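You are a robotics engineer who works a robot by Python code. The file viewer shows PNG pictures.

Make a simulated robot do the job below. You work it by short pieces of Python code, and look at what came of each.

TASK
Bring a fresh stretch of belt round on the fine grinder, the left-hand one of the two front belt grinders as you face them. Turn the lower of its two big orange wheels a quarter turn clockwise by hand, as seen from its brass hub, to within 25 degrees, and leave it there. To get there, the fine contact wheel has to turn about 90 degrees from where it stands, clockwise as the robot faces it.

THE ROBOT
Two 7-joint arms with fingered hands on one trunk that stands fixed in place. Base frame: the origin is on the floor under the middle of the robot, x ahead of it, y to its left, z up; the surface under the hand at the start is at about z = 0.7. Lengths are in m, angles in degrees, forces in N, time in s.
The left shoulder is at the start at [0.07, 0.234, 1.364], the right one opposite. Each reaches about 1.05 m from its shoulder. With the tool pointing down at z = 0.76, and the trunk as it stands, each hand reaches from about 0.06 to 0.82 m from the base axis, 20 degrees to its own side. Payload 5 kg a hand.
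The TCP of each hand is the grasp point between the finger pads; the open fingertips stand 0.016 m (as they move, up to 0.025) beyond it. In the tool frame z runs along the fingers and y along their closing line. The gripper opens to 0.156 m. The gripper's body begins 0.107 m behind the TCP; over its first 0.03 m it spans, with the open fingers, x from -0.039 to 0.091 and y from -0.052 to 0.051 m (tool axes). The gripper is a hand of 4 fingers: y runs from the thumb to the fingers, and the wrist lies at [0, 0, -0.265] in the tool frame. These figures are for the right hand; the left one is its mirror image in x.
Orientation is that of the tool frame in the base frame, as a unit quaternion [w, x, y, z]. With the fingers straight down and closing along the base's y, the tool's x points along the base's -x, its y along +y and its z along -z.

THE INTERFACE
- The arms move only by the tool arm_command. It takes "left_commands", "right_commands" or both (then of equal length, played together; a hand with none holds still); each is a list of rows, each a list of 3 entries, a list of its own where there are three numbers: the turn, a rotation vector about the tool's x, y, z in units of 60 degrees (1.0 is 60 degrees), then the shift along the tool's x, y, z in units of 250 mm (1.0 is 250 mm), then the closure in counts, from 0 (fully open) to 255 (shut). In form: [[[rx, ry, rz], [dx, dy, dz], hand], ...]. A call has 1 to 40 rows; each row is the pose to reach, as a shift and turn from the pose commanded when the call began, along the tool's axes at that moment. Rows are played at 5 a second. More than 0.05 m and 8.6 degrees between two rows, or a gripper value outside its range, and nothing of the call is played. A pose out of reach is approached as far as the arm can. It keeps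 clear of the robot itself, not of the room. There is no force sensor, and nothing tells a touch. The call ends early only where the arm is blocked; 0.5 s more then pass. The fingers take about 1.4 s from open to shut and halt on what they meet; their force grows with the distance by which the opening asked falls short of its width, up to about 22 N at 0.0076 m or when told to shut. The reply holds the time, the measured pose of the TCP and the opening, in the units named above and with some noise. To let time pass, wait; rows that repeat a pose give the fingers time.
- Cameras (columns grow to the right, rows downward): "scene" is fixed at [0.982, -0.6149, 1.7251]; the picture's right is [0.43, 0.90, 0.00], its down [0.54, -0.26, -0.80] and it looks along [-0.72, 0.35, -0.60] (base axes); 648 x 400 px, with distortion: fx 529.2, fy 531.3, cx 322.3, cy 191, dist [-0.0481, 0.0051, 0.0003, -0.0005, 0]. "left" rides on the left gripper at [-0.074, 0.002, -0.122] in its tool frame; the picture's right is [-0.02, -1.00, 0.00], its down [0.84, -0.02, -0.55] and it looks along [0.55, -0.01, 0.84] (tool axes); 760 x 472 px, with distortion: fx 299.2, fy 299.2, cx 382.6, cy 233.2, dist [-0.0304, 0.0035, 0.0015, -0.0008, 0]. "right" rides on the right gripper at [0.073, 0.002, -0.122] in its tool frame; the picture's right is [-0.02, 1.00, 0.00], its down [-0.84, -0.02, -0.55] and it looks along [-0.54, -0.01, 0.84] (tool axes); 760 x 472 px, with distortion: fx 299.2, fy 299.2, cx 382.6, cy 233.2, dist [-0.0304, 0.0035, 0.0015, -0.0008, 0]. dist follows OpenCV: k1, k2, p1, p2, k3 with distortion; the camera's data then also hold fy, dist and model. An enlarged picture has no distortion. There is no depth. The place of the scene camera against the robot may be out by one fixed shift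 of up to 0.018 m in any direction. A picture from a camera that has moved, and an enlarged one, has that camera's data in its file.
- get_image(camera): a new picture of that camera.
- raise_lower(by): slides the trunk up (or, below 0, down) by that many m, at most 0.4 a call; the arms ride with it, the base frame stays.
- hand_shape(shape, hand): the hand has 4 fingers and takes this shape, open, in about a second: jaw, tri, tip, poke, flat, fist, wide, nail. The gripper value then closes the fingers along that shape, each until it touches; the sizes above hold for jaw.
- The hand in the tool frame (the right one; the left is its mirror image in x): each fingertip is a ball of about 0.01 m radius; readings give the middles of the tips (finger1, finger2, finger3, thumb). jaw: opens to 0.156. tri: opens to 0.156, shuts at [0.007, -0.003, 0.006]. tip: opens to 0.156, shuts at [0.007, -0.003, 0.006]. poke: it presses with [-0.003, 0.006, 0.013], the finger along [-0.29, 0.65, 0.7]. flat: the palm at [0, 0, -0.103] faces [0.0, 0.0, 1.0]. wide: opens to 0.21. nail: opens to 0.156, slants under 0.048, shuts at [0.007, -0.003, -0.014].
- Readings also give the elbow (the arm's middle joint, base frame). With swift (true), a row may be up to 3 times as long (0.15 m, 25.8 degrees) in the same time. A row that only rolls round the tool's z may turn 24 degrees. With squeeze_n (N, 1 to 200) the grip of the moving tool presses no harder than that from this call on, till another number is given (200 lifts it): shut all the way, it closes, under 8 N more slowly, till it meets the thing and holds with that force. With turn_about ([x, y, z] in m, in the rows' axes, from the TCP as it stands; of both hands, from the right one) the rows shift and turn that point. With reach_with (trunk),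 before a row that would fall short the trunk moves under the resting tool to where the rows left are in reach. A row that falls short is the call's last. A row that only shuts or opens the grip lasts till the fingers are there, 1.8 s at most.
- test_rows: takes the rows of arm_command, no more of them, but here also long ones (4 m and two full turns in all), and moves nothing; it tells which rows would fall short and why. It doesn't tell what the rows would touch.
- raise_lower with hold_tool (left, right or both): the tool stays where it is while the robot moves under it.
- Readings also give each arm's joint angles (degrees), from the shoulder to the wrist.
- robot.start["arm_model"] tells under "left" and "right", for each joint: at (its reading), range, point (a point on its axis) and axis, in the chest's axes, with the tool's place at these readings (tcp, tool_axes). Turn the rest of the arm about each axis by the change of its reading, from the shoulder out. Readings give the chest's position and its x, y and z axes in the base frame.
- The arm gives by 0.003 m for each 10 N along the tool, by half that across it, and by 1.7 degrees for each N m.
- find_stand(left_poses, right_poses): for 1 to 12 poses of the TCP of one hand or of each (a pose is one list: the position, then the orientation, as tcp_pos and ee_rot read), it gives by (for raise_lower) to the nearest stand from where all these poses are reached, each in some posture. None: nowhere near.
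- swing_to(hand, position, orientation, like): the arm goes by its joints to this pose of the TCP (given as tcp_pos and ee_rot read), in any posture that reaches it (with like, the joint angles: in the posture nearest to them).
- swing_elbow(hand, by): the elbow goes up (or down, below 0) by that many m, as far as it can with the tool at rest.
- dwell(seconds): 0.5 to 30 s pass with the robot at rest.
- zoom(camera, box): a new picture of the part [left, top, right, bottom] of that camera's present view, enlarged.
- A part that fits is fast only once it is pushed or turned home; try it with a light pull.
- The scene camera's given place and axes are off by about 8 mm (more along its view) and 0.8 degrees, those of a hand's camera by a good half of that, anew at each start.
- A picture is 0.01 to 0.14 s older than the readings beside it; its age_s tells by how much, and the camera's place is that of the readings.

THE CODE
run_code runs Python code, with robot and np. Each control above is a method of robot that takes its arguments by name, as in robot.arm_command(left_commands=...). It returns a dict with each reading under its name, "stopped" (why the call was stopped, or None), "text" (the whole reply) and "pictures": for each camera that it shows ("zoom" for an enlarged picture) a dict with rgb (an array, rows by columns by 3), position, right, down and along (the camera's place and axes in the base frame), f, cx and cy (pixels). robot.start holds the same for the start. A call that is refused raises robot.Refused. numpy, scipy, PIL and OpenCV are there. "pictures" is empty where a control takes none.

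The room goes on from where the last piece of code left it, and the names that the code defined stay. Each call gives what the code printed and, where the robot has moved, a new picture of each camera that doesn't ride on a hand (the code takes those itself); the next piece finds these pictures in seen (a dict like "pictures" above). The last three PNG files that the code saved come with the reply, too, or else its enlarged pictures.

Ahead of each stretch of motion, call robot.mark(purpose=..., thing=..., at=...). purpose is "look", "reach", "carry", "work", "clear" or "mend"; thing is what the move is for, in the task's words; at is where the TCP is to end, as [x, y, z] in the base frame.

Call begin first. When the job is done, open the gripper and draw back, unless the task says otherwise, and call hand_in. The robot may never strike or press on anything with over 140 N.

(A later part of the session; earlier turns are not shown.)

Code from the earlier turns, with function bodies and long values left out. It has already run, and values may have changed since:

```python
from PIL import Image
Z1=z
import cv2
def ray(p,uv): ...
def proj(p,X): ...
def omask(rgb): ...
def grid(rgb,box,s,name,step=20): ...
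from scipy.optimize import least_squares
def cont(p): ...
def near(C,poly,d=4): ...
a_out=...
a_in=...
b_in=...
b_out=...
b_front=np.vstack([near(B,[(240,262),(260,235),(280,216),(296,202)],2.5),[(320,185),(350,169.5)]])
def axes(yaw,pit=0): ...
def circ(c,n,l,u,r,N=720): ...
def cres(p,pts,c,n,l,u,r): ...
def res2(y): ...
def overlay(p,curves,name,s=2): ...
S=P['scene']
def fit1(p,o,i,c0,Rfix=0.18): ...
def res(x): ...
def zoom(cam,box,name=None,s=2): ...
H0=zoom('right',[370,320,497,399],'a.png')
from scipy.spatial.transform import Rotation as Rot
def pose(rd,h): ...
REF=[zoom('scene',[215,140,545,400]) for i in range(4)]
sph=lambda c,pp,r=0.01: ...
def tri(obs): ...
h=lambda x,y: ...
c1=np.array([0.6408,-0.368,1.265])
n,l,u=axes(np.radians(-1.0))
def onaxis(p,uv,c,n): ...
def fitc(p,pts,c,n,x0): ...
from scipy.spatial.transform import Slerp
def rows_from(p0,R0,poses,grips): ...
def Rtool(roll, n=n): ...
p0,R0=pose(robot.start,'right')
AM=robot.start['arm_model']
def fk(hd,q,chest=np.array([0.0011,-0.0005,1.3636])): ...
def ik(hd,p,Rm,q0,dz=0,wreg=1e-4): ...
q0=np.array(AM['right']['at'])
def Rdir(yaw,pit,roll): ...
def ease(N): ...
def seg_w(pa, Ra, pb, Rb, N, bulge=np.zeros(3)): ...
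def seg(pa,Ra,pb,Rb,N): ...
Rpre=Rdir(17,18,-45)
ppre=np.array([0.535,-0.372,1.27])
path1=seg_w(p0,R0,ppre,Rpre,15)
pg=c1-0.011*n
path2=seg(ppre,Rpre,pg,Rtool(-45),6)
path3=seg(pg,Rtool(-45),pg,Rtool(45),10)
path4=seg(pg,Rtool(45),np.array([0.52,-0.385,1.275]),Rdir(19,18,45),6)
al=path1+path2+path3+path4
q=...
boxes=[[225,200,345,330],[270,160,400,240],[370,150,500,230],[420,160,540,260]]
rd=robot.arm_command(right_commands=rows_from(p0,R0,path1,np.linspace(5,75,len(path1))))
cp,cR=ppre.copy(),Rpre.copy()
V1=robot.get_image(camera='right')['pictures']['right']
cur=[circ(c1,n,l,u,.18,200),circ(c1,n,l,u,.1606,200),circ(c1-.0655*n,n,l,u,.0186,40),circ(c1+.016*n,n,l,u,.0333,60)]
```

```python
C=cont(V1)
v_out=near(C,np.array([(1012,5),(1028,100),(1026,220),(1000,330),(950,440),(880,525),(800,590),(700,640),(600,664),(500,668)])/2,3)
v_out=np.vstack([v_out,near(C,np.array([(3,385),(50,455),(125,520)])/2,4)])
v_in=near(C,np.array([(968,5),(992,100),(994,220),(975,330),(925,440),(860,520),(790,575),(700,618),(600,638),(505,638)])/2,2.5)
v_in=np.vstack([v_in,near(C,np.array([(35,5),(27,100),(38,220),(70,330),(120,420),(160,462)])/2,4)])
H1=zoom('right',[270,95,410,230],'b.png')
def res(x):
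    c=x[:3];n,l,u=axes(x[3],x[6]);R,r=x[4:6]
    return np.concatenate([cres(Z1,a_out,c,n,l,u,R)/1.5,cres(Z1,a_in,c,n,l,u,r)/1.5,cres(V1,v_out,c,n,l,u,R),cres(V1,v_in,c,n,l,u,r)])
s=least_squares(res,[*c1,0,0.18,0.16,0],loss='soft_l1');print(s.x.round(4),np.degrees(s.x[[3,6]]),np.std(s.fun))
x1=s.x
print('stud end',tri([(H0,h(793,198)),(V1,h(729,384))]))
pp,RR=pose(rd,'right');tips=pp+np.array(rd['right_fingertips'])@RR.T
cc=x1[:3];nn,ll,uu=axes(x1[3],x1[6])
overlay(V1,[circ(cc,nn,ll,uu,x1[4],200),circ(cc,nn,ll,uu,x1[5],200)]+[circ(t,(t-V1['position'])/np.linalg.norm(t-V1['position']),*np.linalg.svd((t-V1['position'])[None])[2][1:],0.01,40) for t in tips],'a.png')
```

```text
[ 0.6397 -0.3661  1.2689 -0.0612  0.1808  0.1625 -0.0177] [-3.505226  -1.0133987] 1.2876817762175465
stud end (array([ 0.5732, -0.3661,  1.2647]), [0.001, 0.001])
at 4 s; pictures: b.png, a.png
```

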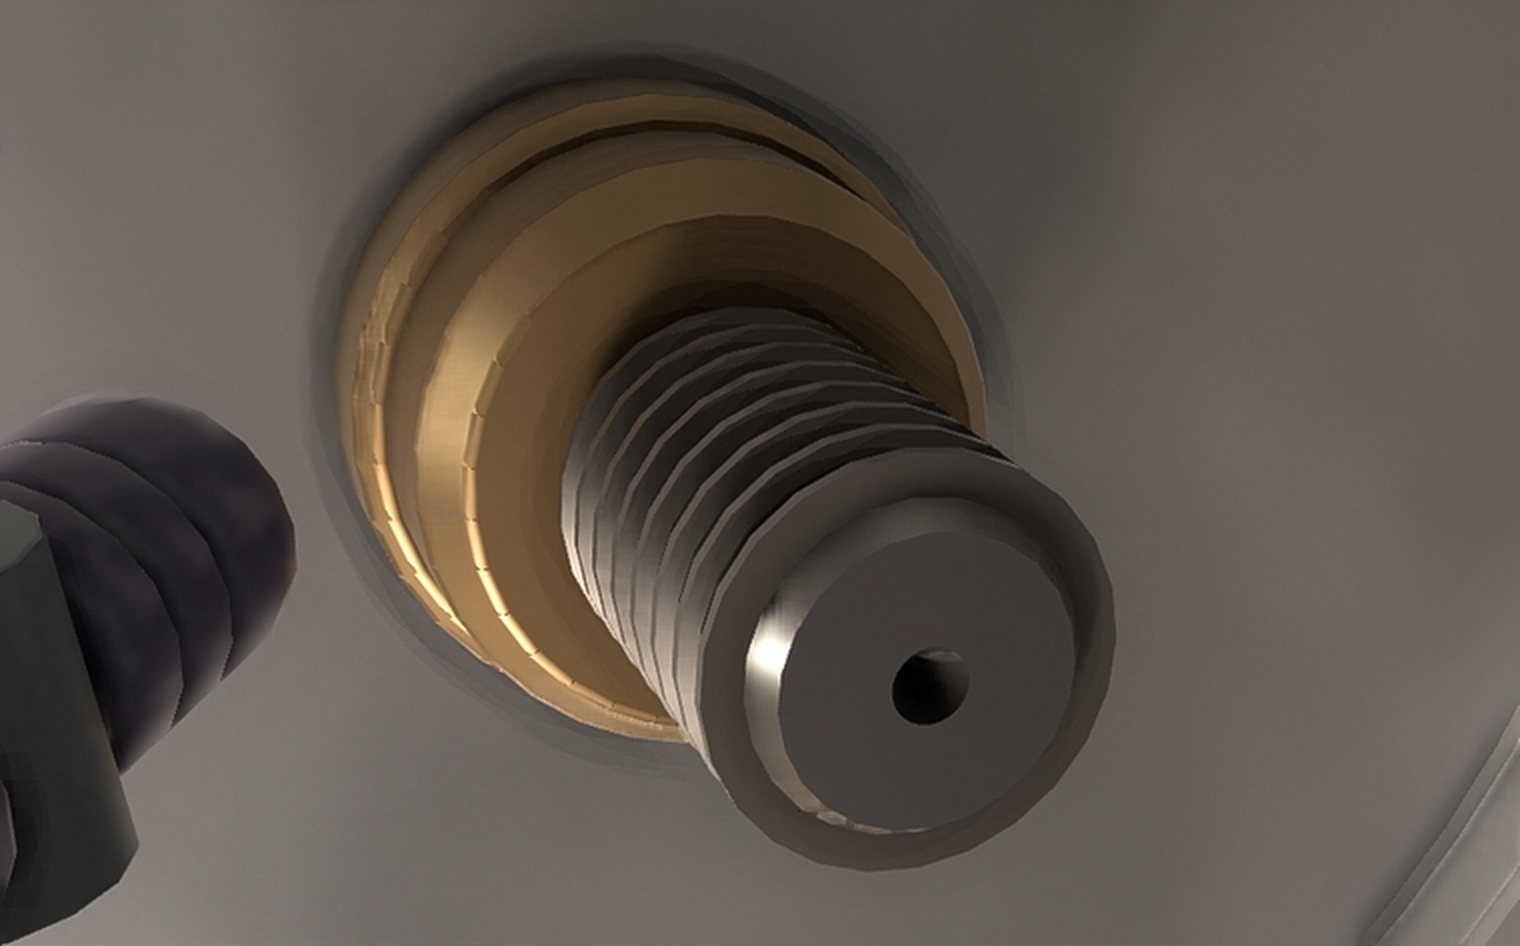

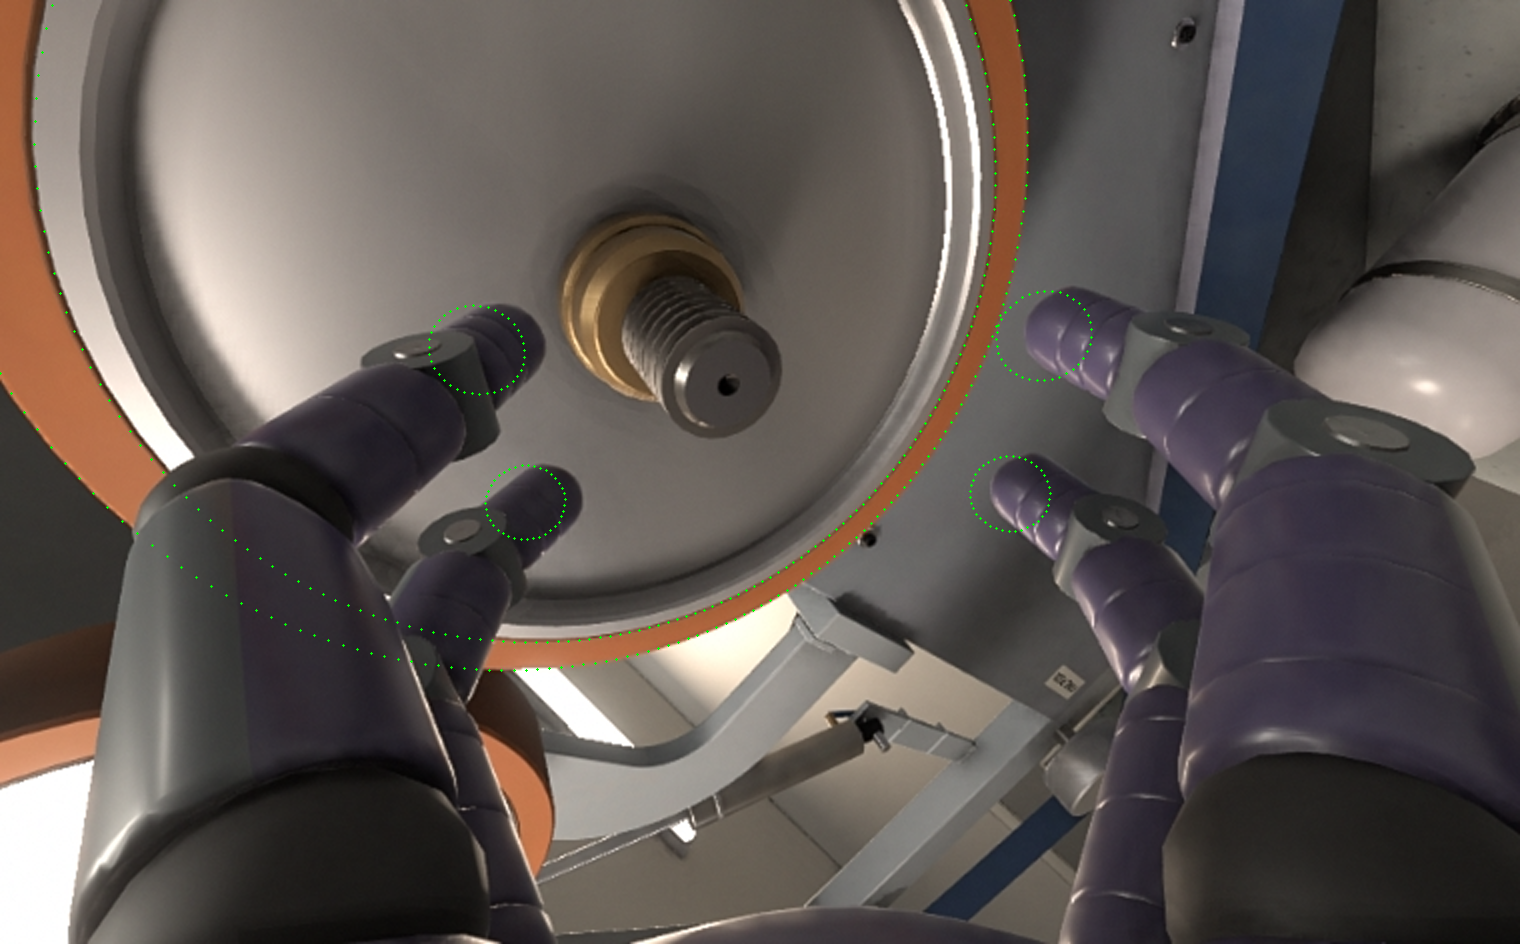

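```python
def adj(p,e):
    B=np.c_[p['right'],p['down'],p['along']];q=dict(p)
    q['position']=p['position']+B@e[:3];B2=B@Rot.from_rotvec(e[3:]).as_matrix()
    q['right'],q['down'],q['along']=B2.T;return q
tips1=tips.copy();obs1=np.array([h(1070,330),h(1028,489),h(546,499),h(502,347)])
print(proj(V1,tips1),obs1)
ring1=np.array([h(*q) for q in [(700,690),(725,585),(800,492),(920,448),(1040,478),(1105,570),(1113,660),(1075,765),(990,840),(880,870),(790,845),(720,775)]])
ring0=np.array([h(*q) for q in [(626,200),(660,125),(770,84),(880,118),(957,240),(920,325),(810,362),(700,325)]])
def res(x):
    c=x[:3];n,l,u=axes(x[3]);R,r=x[4:6];e=x[6:12];d,rs=x[12:14]
    z1,v1,h0,h1=[adj(p,e) for p in (Z1,V1,H0,H1)]
    return np.concatenate([cres(z1,a_out,c,n,l,u,R)/4,cres(z1,a_in,c,n,l,u,r)/4,cres(v1,v_out,c,n,l,u,R)/3,cres(v1,v_in,c,n,l,u,r)/3,
       cres(h0,ring0,c+d*n,n,l,u,rs)/4,cres(h1,ring1,c+d*n,n,l,u,rs)/4,(proj(v1,tips1)-obs1).ravel()/1.5,e[:3]/0.004,e[3:]/0.006])
s=least_squares(res,[*c1,0,0.18,0.16,0,0,0,0,0,0,-.065,.0186],loss='soft_l1',x_scale=0.01);print(s.x.round(4),np.degrees(s.x[3]),np.std(s.fun))
x2=s.x;E=x2[6:12];c2=x2[:3];n2,l2,u2=axes(x2[3])
h1=adj(H1,E)
print('stud end',tri([(adj(H0,E),h(793,198)),(h1,h(930,686))]))
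print('brass top inner',fitc(h1,[(480,500),(495,390),(560,290),(650,230),(750,214),(850,245),(930,320),(505,610),(575,685)],c2,n2,[-.02,.025]))
print('brass top outer',fitc(h1,[(417,450),(440,340),(500,260),(600,180),(710,157),(820,182),(915,250),(970,340),(445,580)],c2,n2,[-.01,.03]))
print('flange bottom',fitc(h1,[(335,370),(355,260),(420,165),(510,105),(620,78),(720,92),(350,480),(400,575)],c2,n2,[.015,.033]))
```

```text
[[520.94740602 167.81017516]
 [504.25142148 246.49314257]
 [262.6938885  250.87246416]
 [238.73062907 174.81116052]] [[534.75 164.75]
 [513.75 244.25]
 [272.75 249.25]
 [250.75 173.25]]
[ 6.3830e-01 -3.7490e-01  1.2694e+00 -3.2800e-02  1.7830e-01  1.5920e-01
 -5.4000e-03  7.0000e-04 -1.0000e-04 -2.5000e-03 -1.3000e-03  4.6000e-03
 -6.5100e-02  1.8600e-02] -1.8789729348076432 0.248595244430964
stud end (array([ 0.5695, -0.3729,  1.2695]), [0.0002, 0.0002])
brass top inner (array([-0.0144,  0.0263,  0.0014]), np.float64(1.38))
brass top outer (array([-0.0083,  0.0303,  0.0012]), np.float64(1.18))
flange bottom (array([ 0.0061,  0.0321, -0.0036]), np.float64(0.86))
at 4 s; pictures: none, as the robot has not moved
```

```python
FR1=[zoom('right',[0,0,520,340]) for i in range(3)]
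pg=c2-0.011*n2;Rg=Rtool(-45,n2)
path2=seg(cp,cR,pg,Rg,8)
rows=rows_from(cp,cR,path2,np.linspace(78,115,8))
print(robot.test_rows(right_commands=rows)['text'])
robot.mark(purpose='reach',thing='lower orange wheel of the fine grinder (brass hub)',at=list(map(float,pg)))
rd=robot.arm_command(right_commands=rows)
print(rd['text']);cp,cR=pg.copy(),Rg.copy()
V2=robot.get_image(camera='right')['pictures']['right']
overlay(adj(V2,E),[circ(c2,n2,l2,u2,.1783,200),circ(c2-.0651*n2,n2,l2,u2,.0186,40),circ(c2-.0083*n2,n2,l2,u2,.0303,60)],'a.png')
```

```text
every row is in reach
right fingertips at the last pose, as now bent (base frame): [[0.635, -0.343, 1.207], [0.636, -0.312, 1.238], [0.632, -0.404, 1.33], [0.63, -0.435, 1.298]]
time_s: 5.8
left_tcp_pos: [0.4485, -0.0679, 1.4586]
left_ee_rot: [-0.001, 0.0, 1.0, 0.0]
left_finger_gap: 0.1558
left_shape: jaw
left_fingertips: [[-0.0217, 0.0882, 0.0056], [0.0217, 0.0881, 0.0061], [0.0224, -0.0879, 0.0059], [-0.0214, -0.0882, 0.0062]]
left_joint angles: [117.9, 16.3, -74.9, 79.7, -65.2, 115.5, -17.2]
left_elbow: [0.3725, 0.3023, 1.5308]
right_tcp_pos: [0.6268, -0.3741, 1.2674]
right_ee_rot: [0.648, -0.257, 0.659, -0.281]
right_finger_gap: 0.0839
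right_shape: jaw
right_fingertips: [[0.0215, 0.0514, 0.0061], [-0.0221, 0.0509, 0.0057], [-0.0216, -0.052, 0.0064], [0.0225, -0.0517, 0.0061]]
right_joint angles: [43.9, 107.0, -71.9, 134.2, -44.5, -42.5, -1.8]
right_elbow: [0.0259, -0.5798, 1.4151]
right joints allow a turn about the tool's z of: [180.0, -210.0]
trunk travel left (down, up): [-0.745, 0.195]
chest position: [0.0002, -0.0004, 1.3593]
chest axes: [[1.0, -0.0001, -0.0003], [0.0001, 1.0, 0.0001], [0.0003, -0.0001, 1.0]]
at 6 s; pictures: scene, a.png
```

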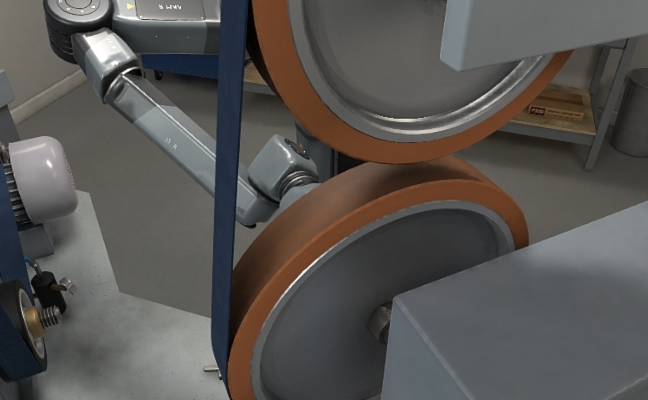

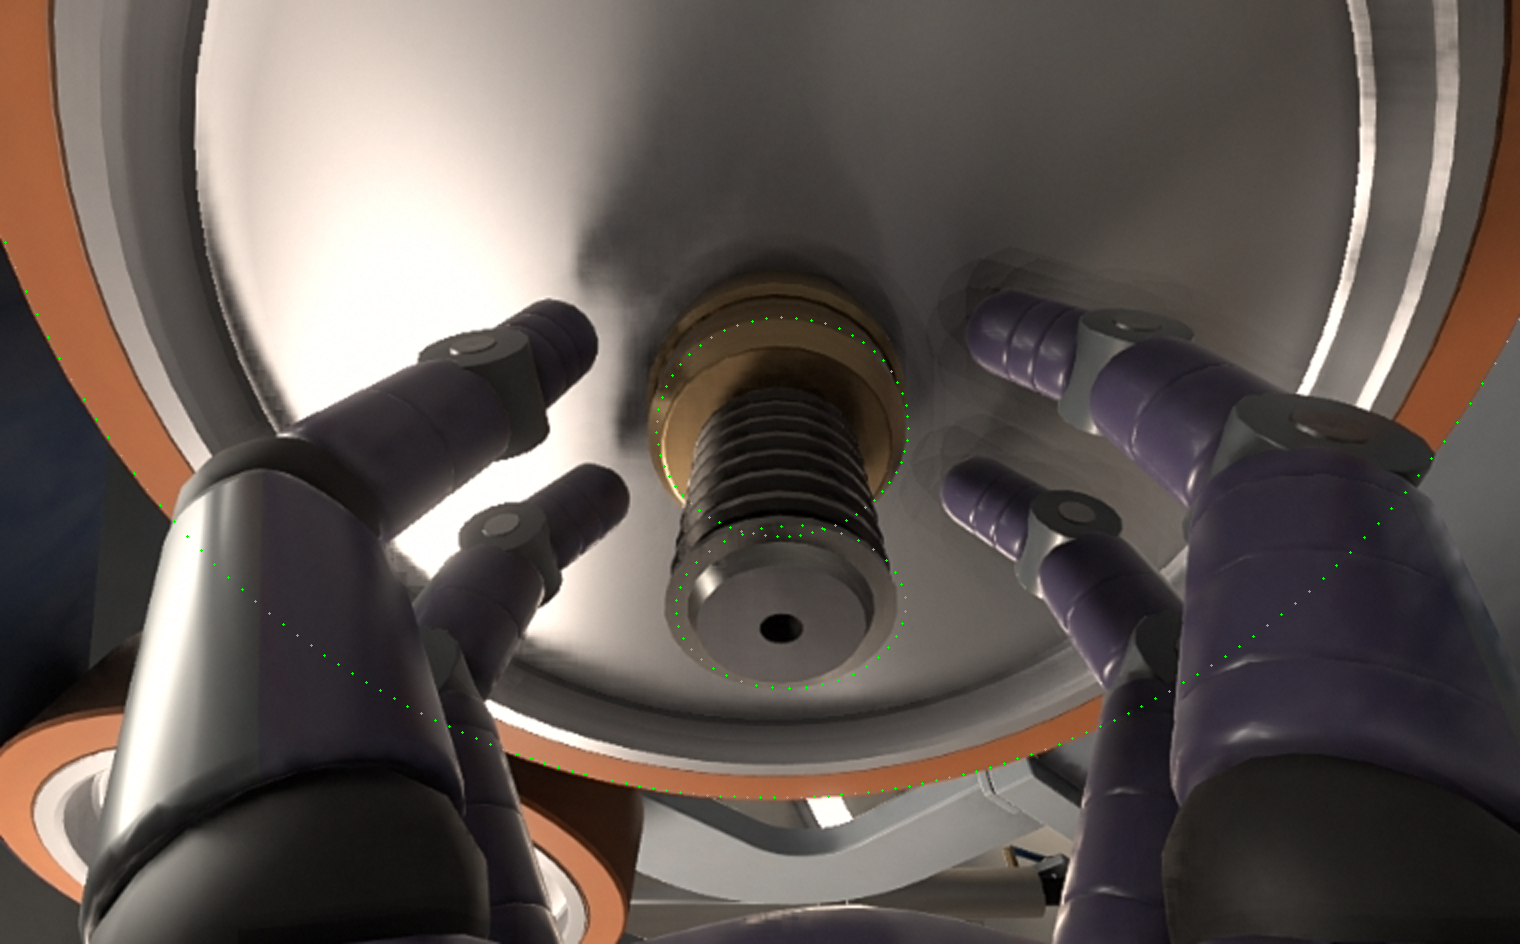

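```python
robot.mark(purpose='reach',thing='lower orange wheel of the fine grinder (brass hub)',at=list(map(float,pg)))
rd=robot.arm_command(right_commands=[[[0,0,0],[0,0,0],255]])
print(rd['text'])
V3=robot.get_image(camera='right')['pictures']['right']
Image.fromarray(V3['rgb']).resize((1520,944),Image.LANCZOS).save('a.png')
G0=zoom('right',[290,110,490,300],'b.png')
TR1=[[zoom('scene',b) for i in range(3)] for b in boxes]
```

```text
time_s: 7.7
left_tcp_pos: [0.4483, -0.0678, 1.4585]
left_ee_rot: [-0.001, 0.0, 1.0, 0.0]
left_finger_gap: 0.1558
left_shape: jaw
left_fingertips: [[-0.0217, 0.0882, 0.0056], [0.0217, 0.0881, 0.0061], [0.0224, -0.0879, 0.0059], [-0.0214, -0.0882, 0.0062]]
left_joint angles: [117.9, 16.3, -74.9, 79.7, -65.2, 115.5, -17.2]
left_elbow: [0.3725, 0.3023, 1.5308]
right_tcp_pos: [0.6265, -0.3738, 1.267]
right_ee_rot: [0.648, -0.258, 0.659, -0.281]
right_finger_gap: 0.0461
right_shape: jaw
right_fingertips: [[0.022, 0.0292, 0.0057], [-0.0219, 0.0302, 0.0062], [-0.0219, -0.0353, 0.0071], [0.0216, -0.0334, 0.0063]]
right_joint angles: [43.9, 107.0, -72.0, 134.2, -44.6, -42.5, -1.7]
right_elbow: [0.0259, -0.5798, 1.4151]
right joints allow a turn about the tool's z of: [180.0, -210.0]
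trunk travel left (down, up): [-0.745, 0.195]
chest position: [0.0001, -0.0003, 1.3593]
chest axes: [[1.0, 0.0, -0.0002], [0.0, 1.0, 0.0], [0.0002, 0.0, 1.0]]
at 8 s; pictures: scene, a.png, b.png
```

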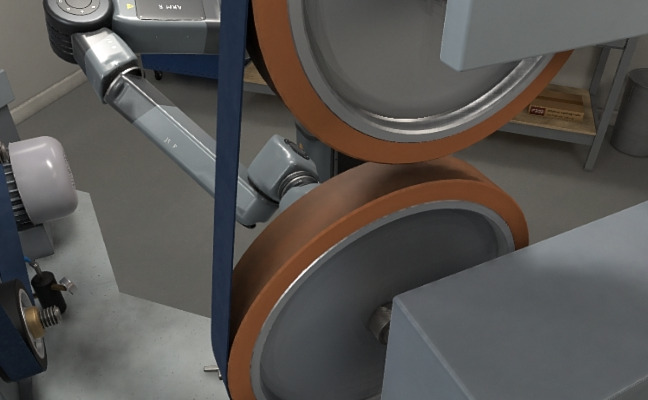

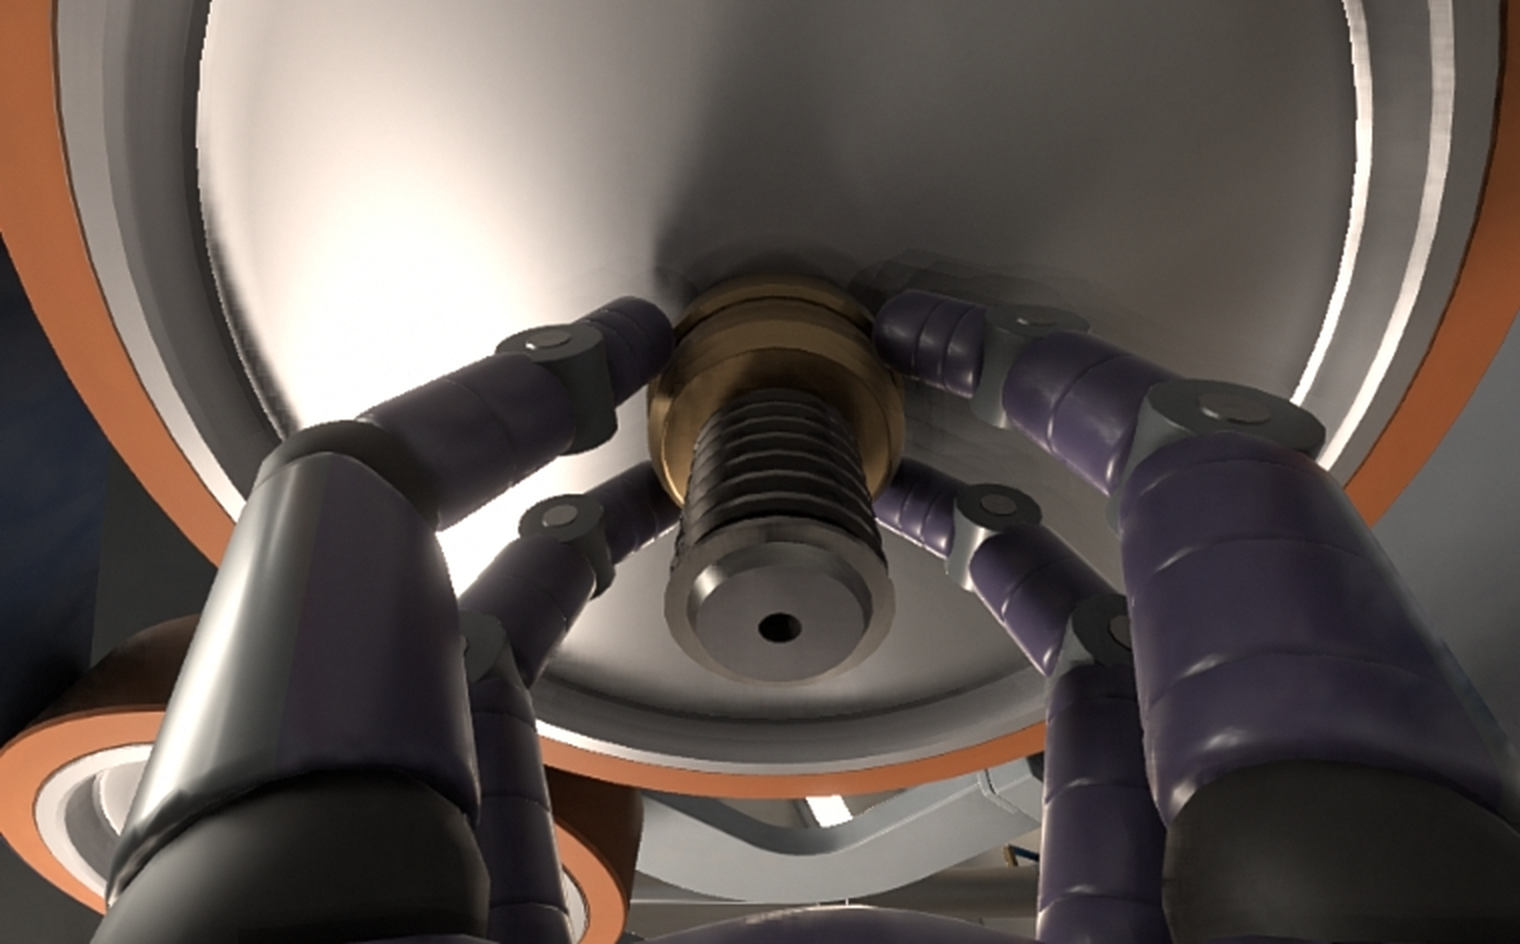

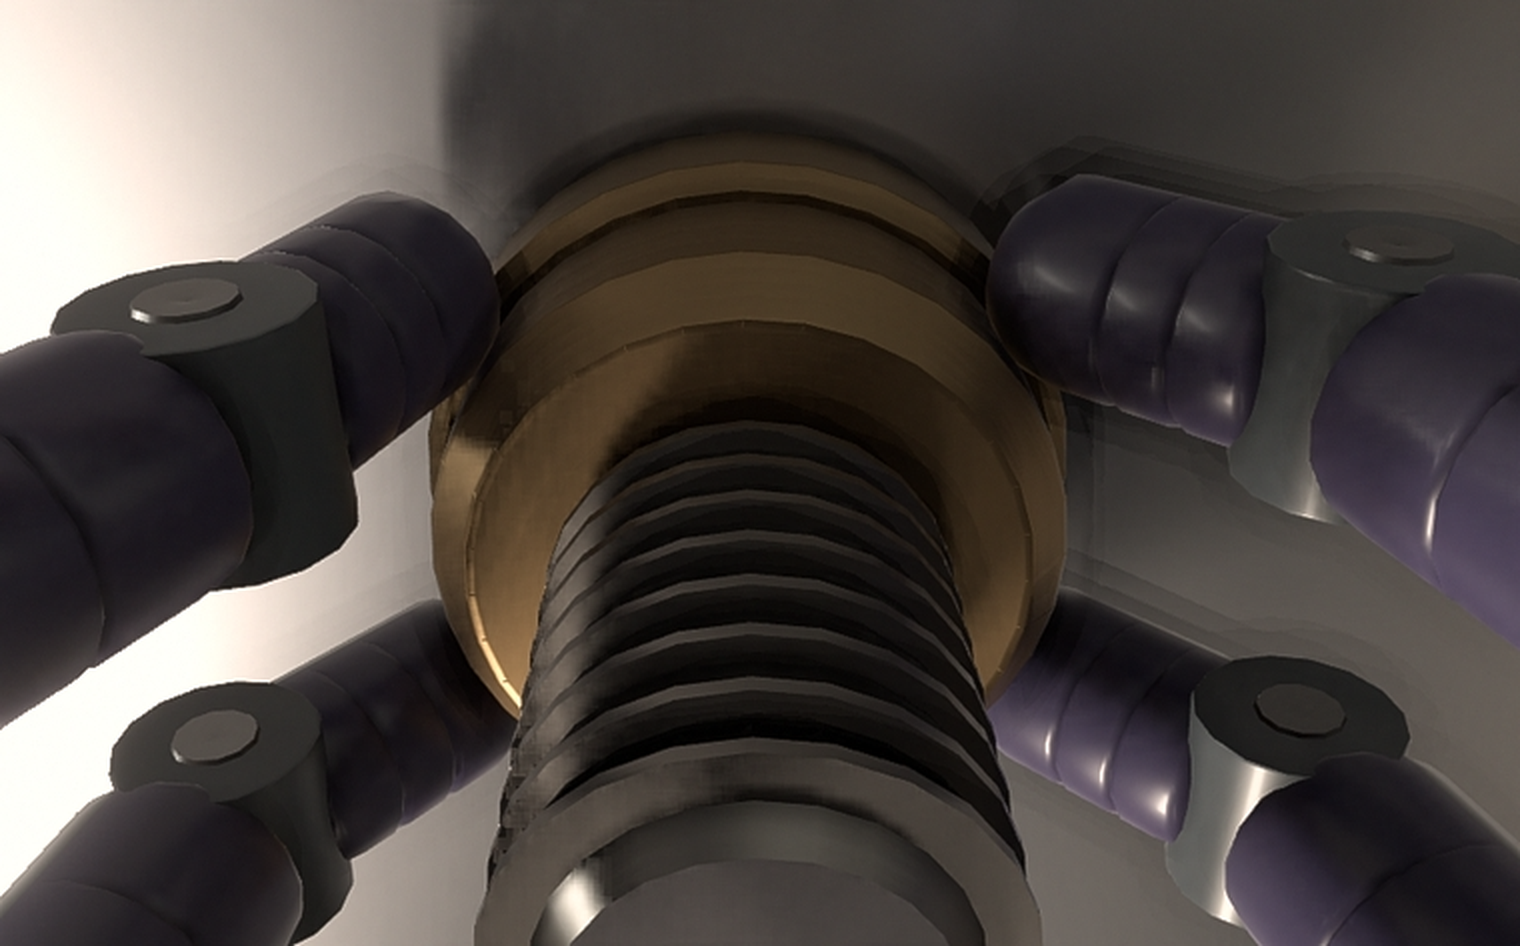

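```python
f=lambda x:np.concatenate([cres(S,b_out,x[:3],*axes(x[3],x[4]),.178),cres(S,b_in,x[:3],*axes(x[3],x[4]),x[5]),cres(S,b_front,x[:3]-x[6]*axes(x[3],x[4])[0],*axes(x[3],x[4]),.178)])
s=least_squares(f,[.686,-.39,1.277,0,0,.158,.05]);xs=s.x;print(xs.round(4),np.std(s.fun))
cs_,(ns,ls,us)=xs[:3],axes(xs[3],xs[4])
ANG=np.arange(-70,130,0.25)  # clockwise from the top as the robot sees it
def sample(pics,X):
    sh=X.shape[:2];acc=np.zeros(sh+(3,));wt=np.zeros(sh)
    for p in pics:
        q=proj(p,X.reshape(-1,3)).reshape(sh+(2,)).astype(np.float32)
        H,W=p['rgb'].shape[:2]
        w_=np.clip(np.minimum(np.minimum(q[...,0],W-1-q[...,0]),np.minimum(q[...,1],H-1-q[...,1]))/30,0,1)
        acc+=cv2.remap(cv2.GaussianBlur(p['rgb'].astype(np.float32),(0,0),0.8),q[...,0],q[...,1],cv2.INTER_LINEAR)*w_[...,None];wt+=w_
    return acc/np.maximum(wt,1e-6)[...,None]
def rad(a): a=np.radians(a);return np.cos(a)[:,None]*us-np.sin(a)[:,None]*ls
def tread(pics):
    d=np.linspace(0.002,xs[6]-0.002,60)
    return sample(pics,cs_-d[:,None,None]*ns+.178*rad(ANG)[None])
def back(pics):
    r_=np.linspace(0.18,0.05,150)
    return sample(pics,cs_-np.where(r_<.148,.012,0)[:,None,None]*ns+r_[:,None,None]*rad(ANG)[None])
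REF1=[zoom('scene',[215,140,545,400]) for i in range(6)]
def show(ims,name,g=2.0,s=2):
    im=np.clip(np.vstack(ims)*g,0,255).astype(np.uint8);im=cv2.resize(im,None,fx=s,fy=s)
    for a in range(-60,130,10): cv2.putText(im,str(a),(int((a+70)*4*s)-8,12),0,0.4,(0,255,255),1)
    Image.fromarray(im).save(name)
t0,t1=tread(REF),tread(REF1)
show([t0,t1,back(REF),back(REF1)],'a.png')
```

```text
[ 0.6893 -0.3934  1.2825 -0.0095  0.0053  0.1578  0.0474] 0.6059394955913063
at 8 s; pictures: a.png
```

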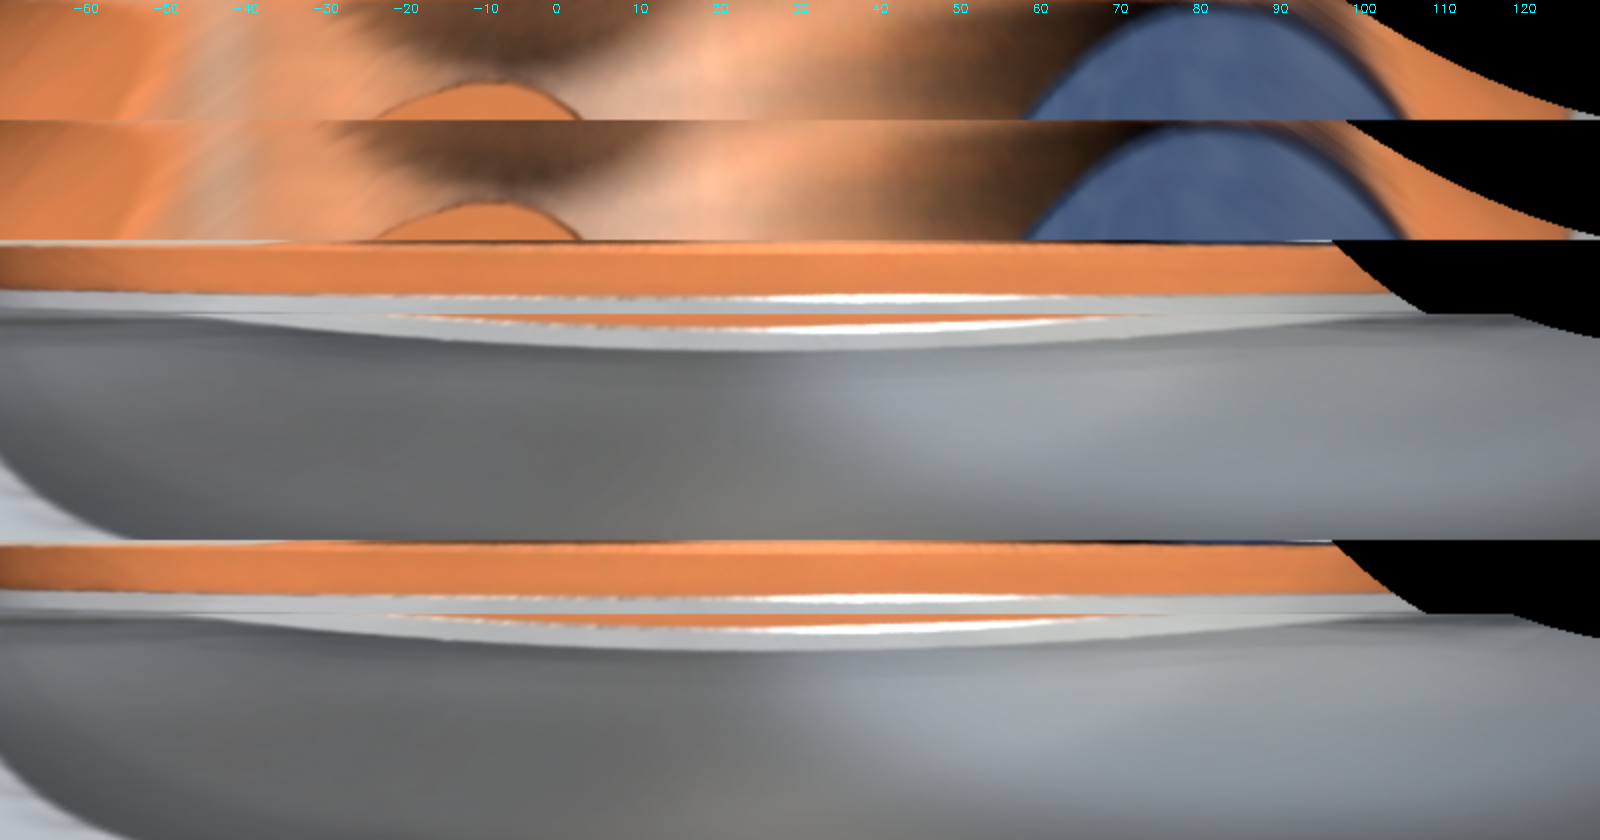

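```python
def avgzoom(cam,box,k=4):
    zs=[zoom(cam,box) for i in range(k)];z=dict(zs[0]);z['rgb']=np.mean([q['rgb'] for q in zs],0).astype(np.float32);return z
def hp(im,s1=1.2,s2=14,g=25):
    a=np.log(np.asarray(im,np.float32).mean(2)+5);d=cv2.GaussianBlur(a,(0,0),s1)-cv2.GaussianBlur(a,(0,0),s2)
    return np.clip(128+d*g*128,0,255).astype(np.uint8)
hb={'R':[600,10,760,200],'L':[0,10,160,200],'W':[400,0,660,150],'B':[290,330,490,410],'hub':[310,120,470,350]}
def handset(): return {k:avgzoom('right',b) for k,b in hb.items()}
sb={'t1':[235,190,345,290],'t2':[300,150,410,230],'t3':[400,160,530,250],'w':[290,220,420,310],'belt':[195,150,260,260]}
def sceneset(): return {k:avgzoom('scene',b) for k,b in sb.items()}
HS0=handset();SS0=sceneset()
def tile(D,keys,name):
    Image.fromarray(np.vstack([np.hstack([np.clip(D[k]['rgb'],0,255).astype(np.uint8),np.dstack([hp(D[k]['rgb'])]*3)]) for k in keys])).save(name)
tile(HS0,['R','L'],'a.png');tile(HS0,['W','hub'],'b.png');tile(SS0,['t1','t2','w'],'c.png')
```

```text
at 8 s; pictures: a.png, b.png, c.png
```

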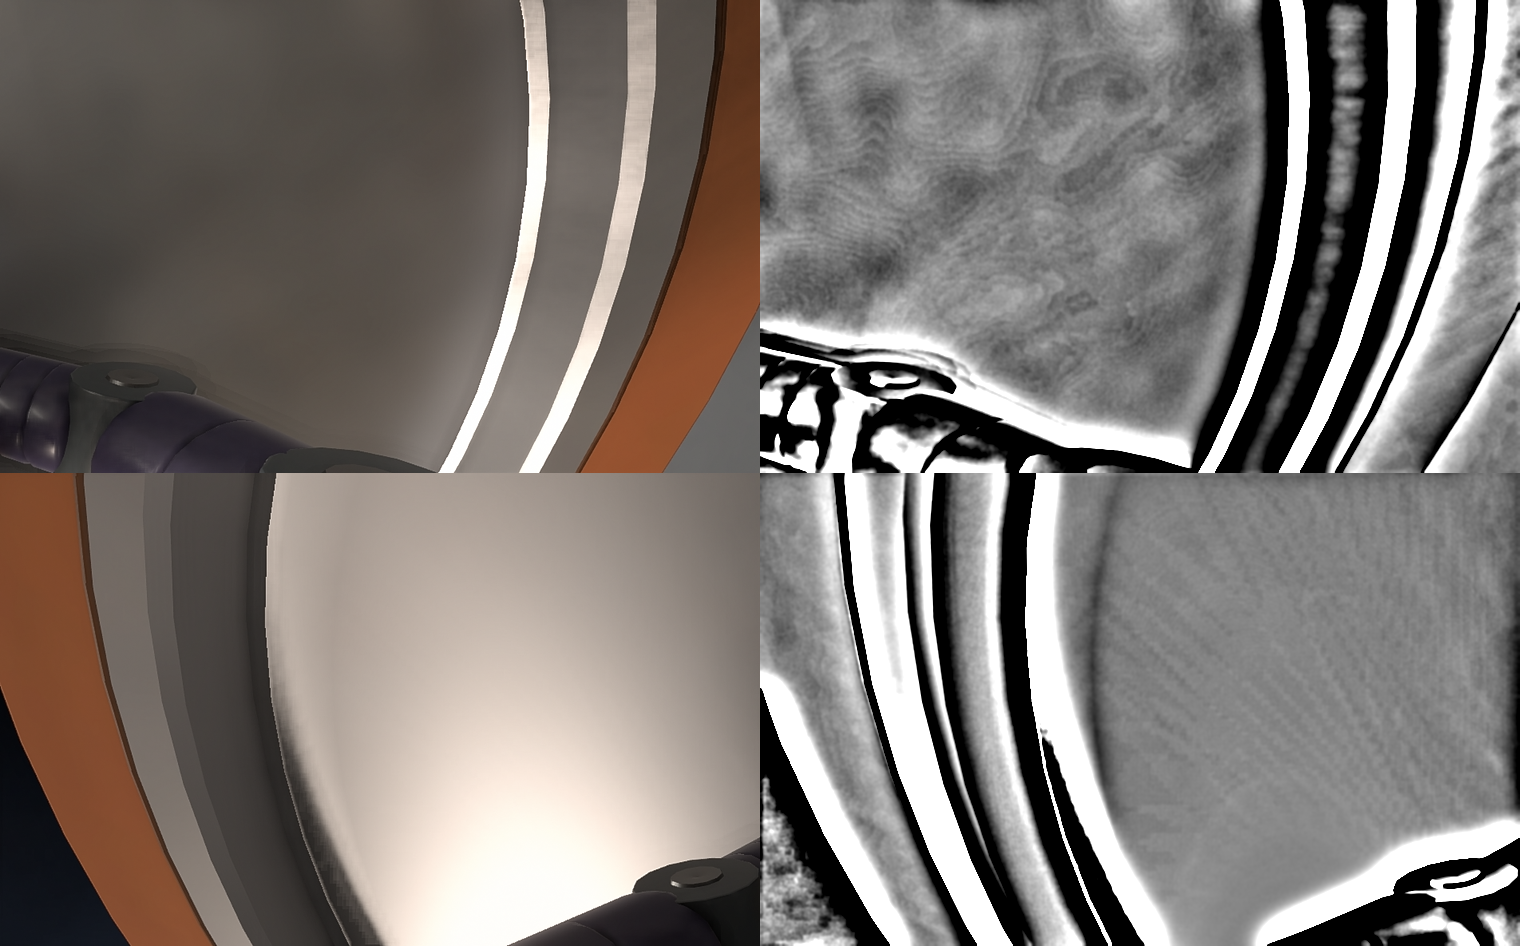

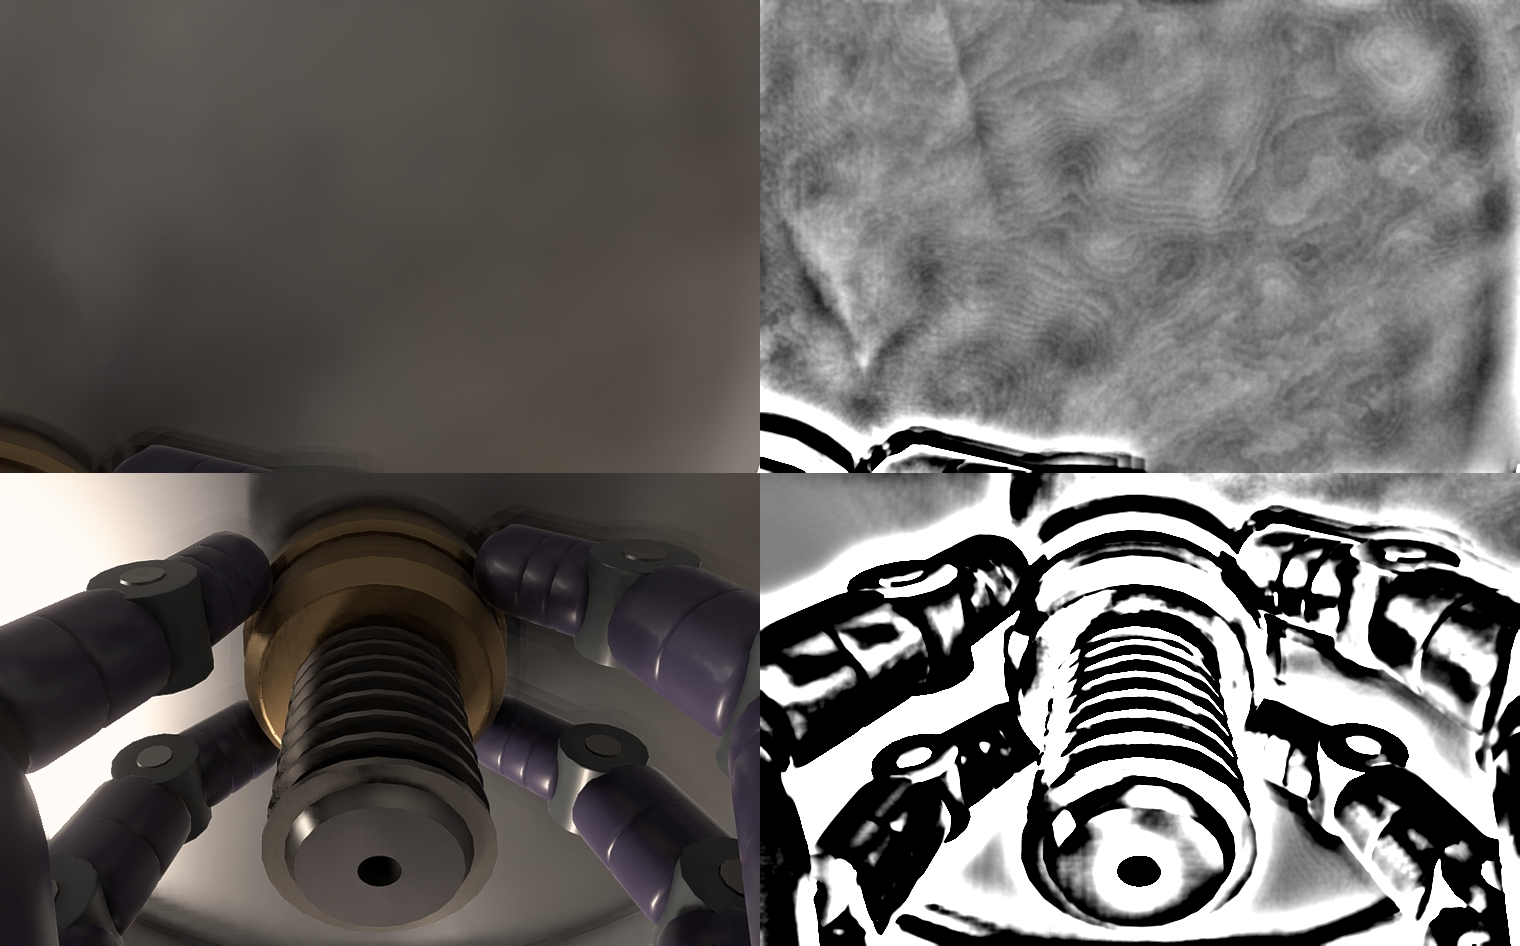

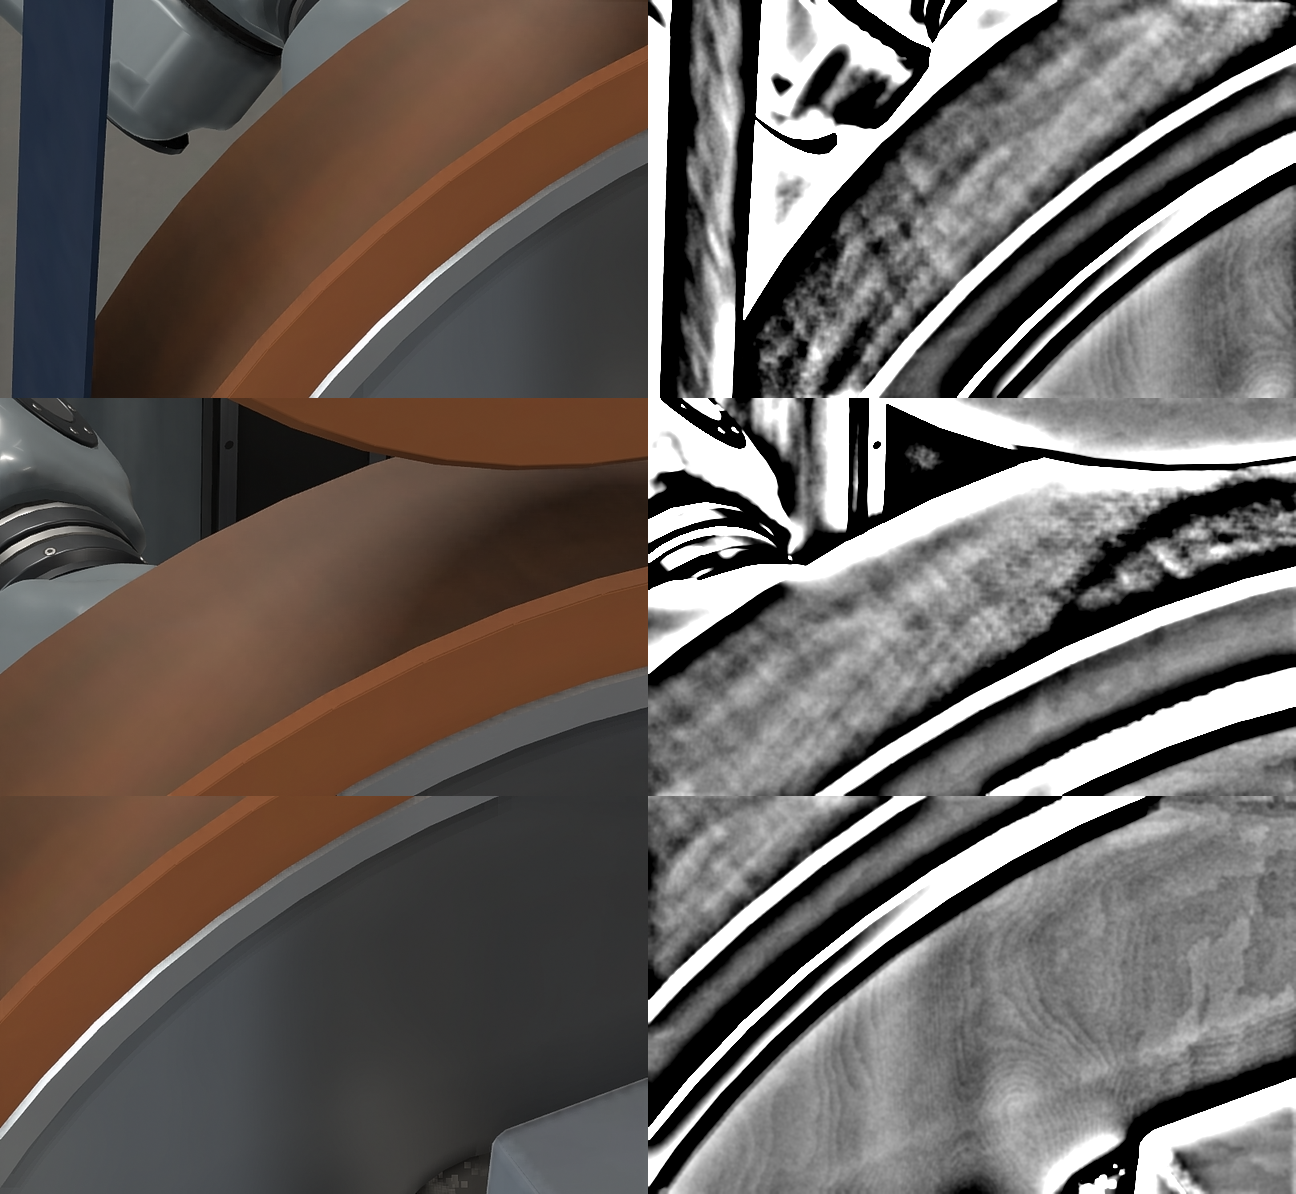

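```python
def turn(deg,N):
    return [[[0,0,float(deg*s_/60)],[0,0,0],255] for s_ in ease(N)]
robot.mark(purpose='work',thing='lower orange wheel of the fine grinder',at=list(map(float,pg)))
rdA=rd
rd=robot.arm_command(right_commands=turn(40,7),turn_about=[0,-0.002,0])
print(rd['text']);rdB=rd
print('hand turned',np.degrees(Rot.from_matrix(pose(rdA,'right')[1].T@pose(rd,'right')[1]).as_rotvec()))
HS1=handset();SS1=sceneset()
def treadhp(D,ks=('t1','t2','t3')):
    t=tread([D[k] for k in ks]);a=np.log(t.mean(2)+5)
    return cv2.GaussianBlur(a,(0,0),1.0)-cv2.GaussianBlur(a,(0,0),5)
def corr(a,b,lo=-20,hi=57,rows=slice(8,52),shifts=np.arange(-10,100,0.25)):
    ok=np.zeros(a.shape,bool);ok[rows,(ANG>-34)&(ANG<hi)]=True
    ok[25:,(ANG>-29)&(ANG<9)]=False
    out=[]
    for s_ in shifts:
        k=int(round(s_*4));m=ok&np.roll(ok,-k,1);bb=np.roll(b,-k,1)
        out.append(np.corrcoef(np.clip(a[m],-.015,.015),np.clip(bb[m],-.015,.015))[0,1] if m.sum()>600 else 0)
    out=np.array(out);pk=[i for i in range(1,len(out)-1) if out[i]>out[i-1] and out[i]>=out[i+1]]
    return [(float(shifts[i]),round(float(out[i]),2)) for i in sorted(pk,key=lambda i:-out[i])[:4]]
a0,a1=treadhp(SS0),treadhp(SS1)
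print(corr(a0,a1))
show([np.dstack([128+a*128*50]*3) for a in (a0,a1)],'a.png',g=1)
tile(HS1,['R','hub'],'b.png')
```

```text
time_s: 9.6
left_tcp_pos: [0.4486, -0.0691, 1.4575]
left_ee_rot: [-0.002, 0.0, 1.0, 0.0]
left_finger_gap: 0.1558
left_shape: jaw
left_fingertips: [[-0.0217, 0.0882, 0.0056], [0.0217, 0.0881, 0.0061], [0.0224, -0.0879, 0.0059], [-0.0214, -0.0882, 0.0062]]
left_joint angles: [117.9, 16.3, -74.9, 79.7, -65.2, 115.5, -17.2]
left_elbow: [0.3725, 0.3023, 1.5308]
right_tcp_pos: [0.6283, -0.3738, 1.2695]
right_ee_rot: [0.706, -0.017, 0.707, -0.041]
right_finger_gap: 0.0431
right_shape: jaw
right_fingertips: [[0.0223, 0.0269, 0.0058], [-0.0223, 0.0283, 0.0055], [-0.0223, -0.0308, 0.0058], [0.0226, -0.0305, 0.005]]
right_joint angles: [49.6, 106.3, -76.9, 134.2, -44.3, -41.6, 36.5]
right_elbow: [0.0213, -0.5785, 1.4109]
right joints allow a turn about the tool's z of: [140.0, -250.0]
trunk travel left (down, up): [-0.745, 0.195]
chest position: [0.0003, -0.0006, 1.3593]
chest axes: [[1.0, 0.0, -0.0004], [0.0, 1.0, 0.0003], [0.0004, -0.0003, 1.0]]
hand turned [-0.060356   -0.15404817 40.12282248]
[(0.0, 0.75), (78.5, 0.5), (45.25, 0.34), (50.25, 0.33)]
at 10 s; pictures: scene, a.png, b.png
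```

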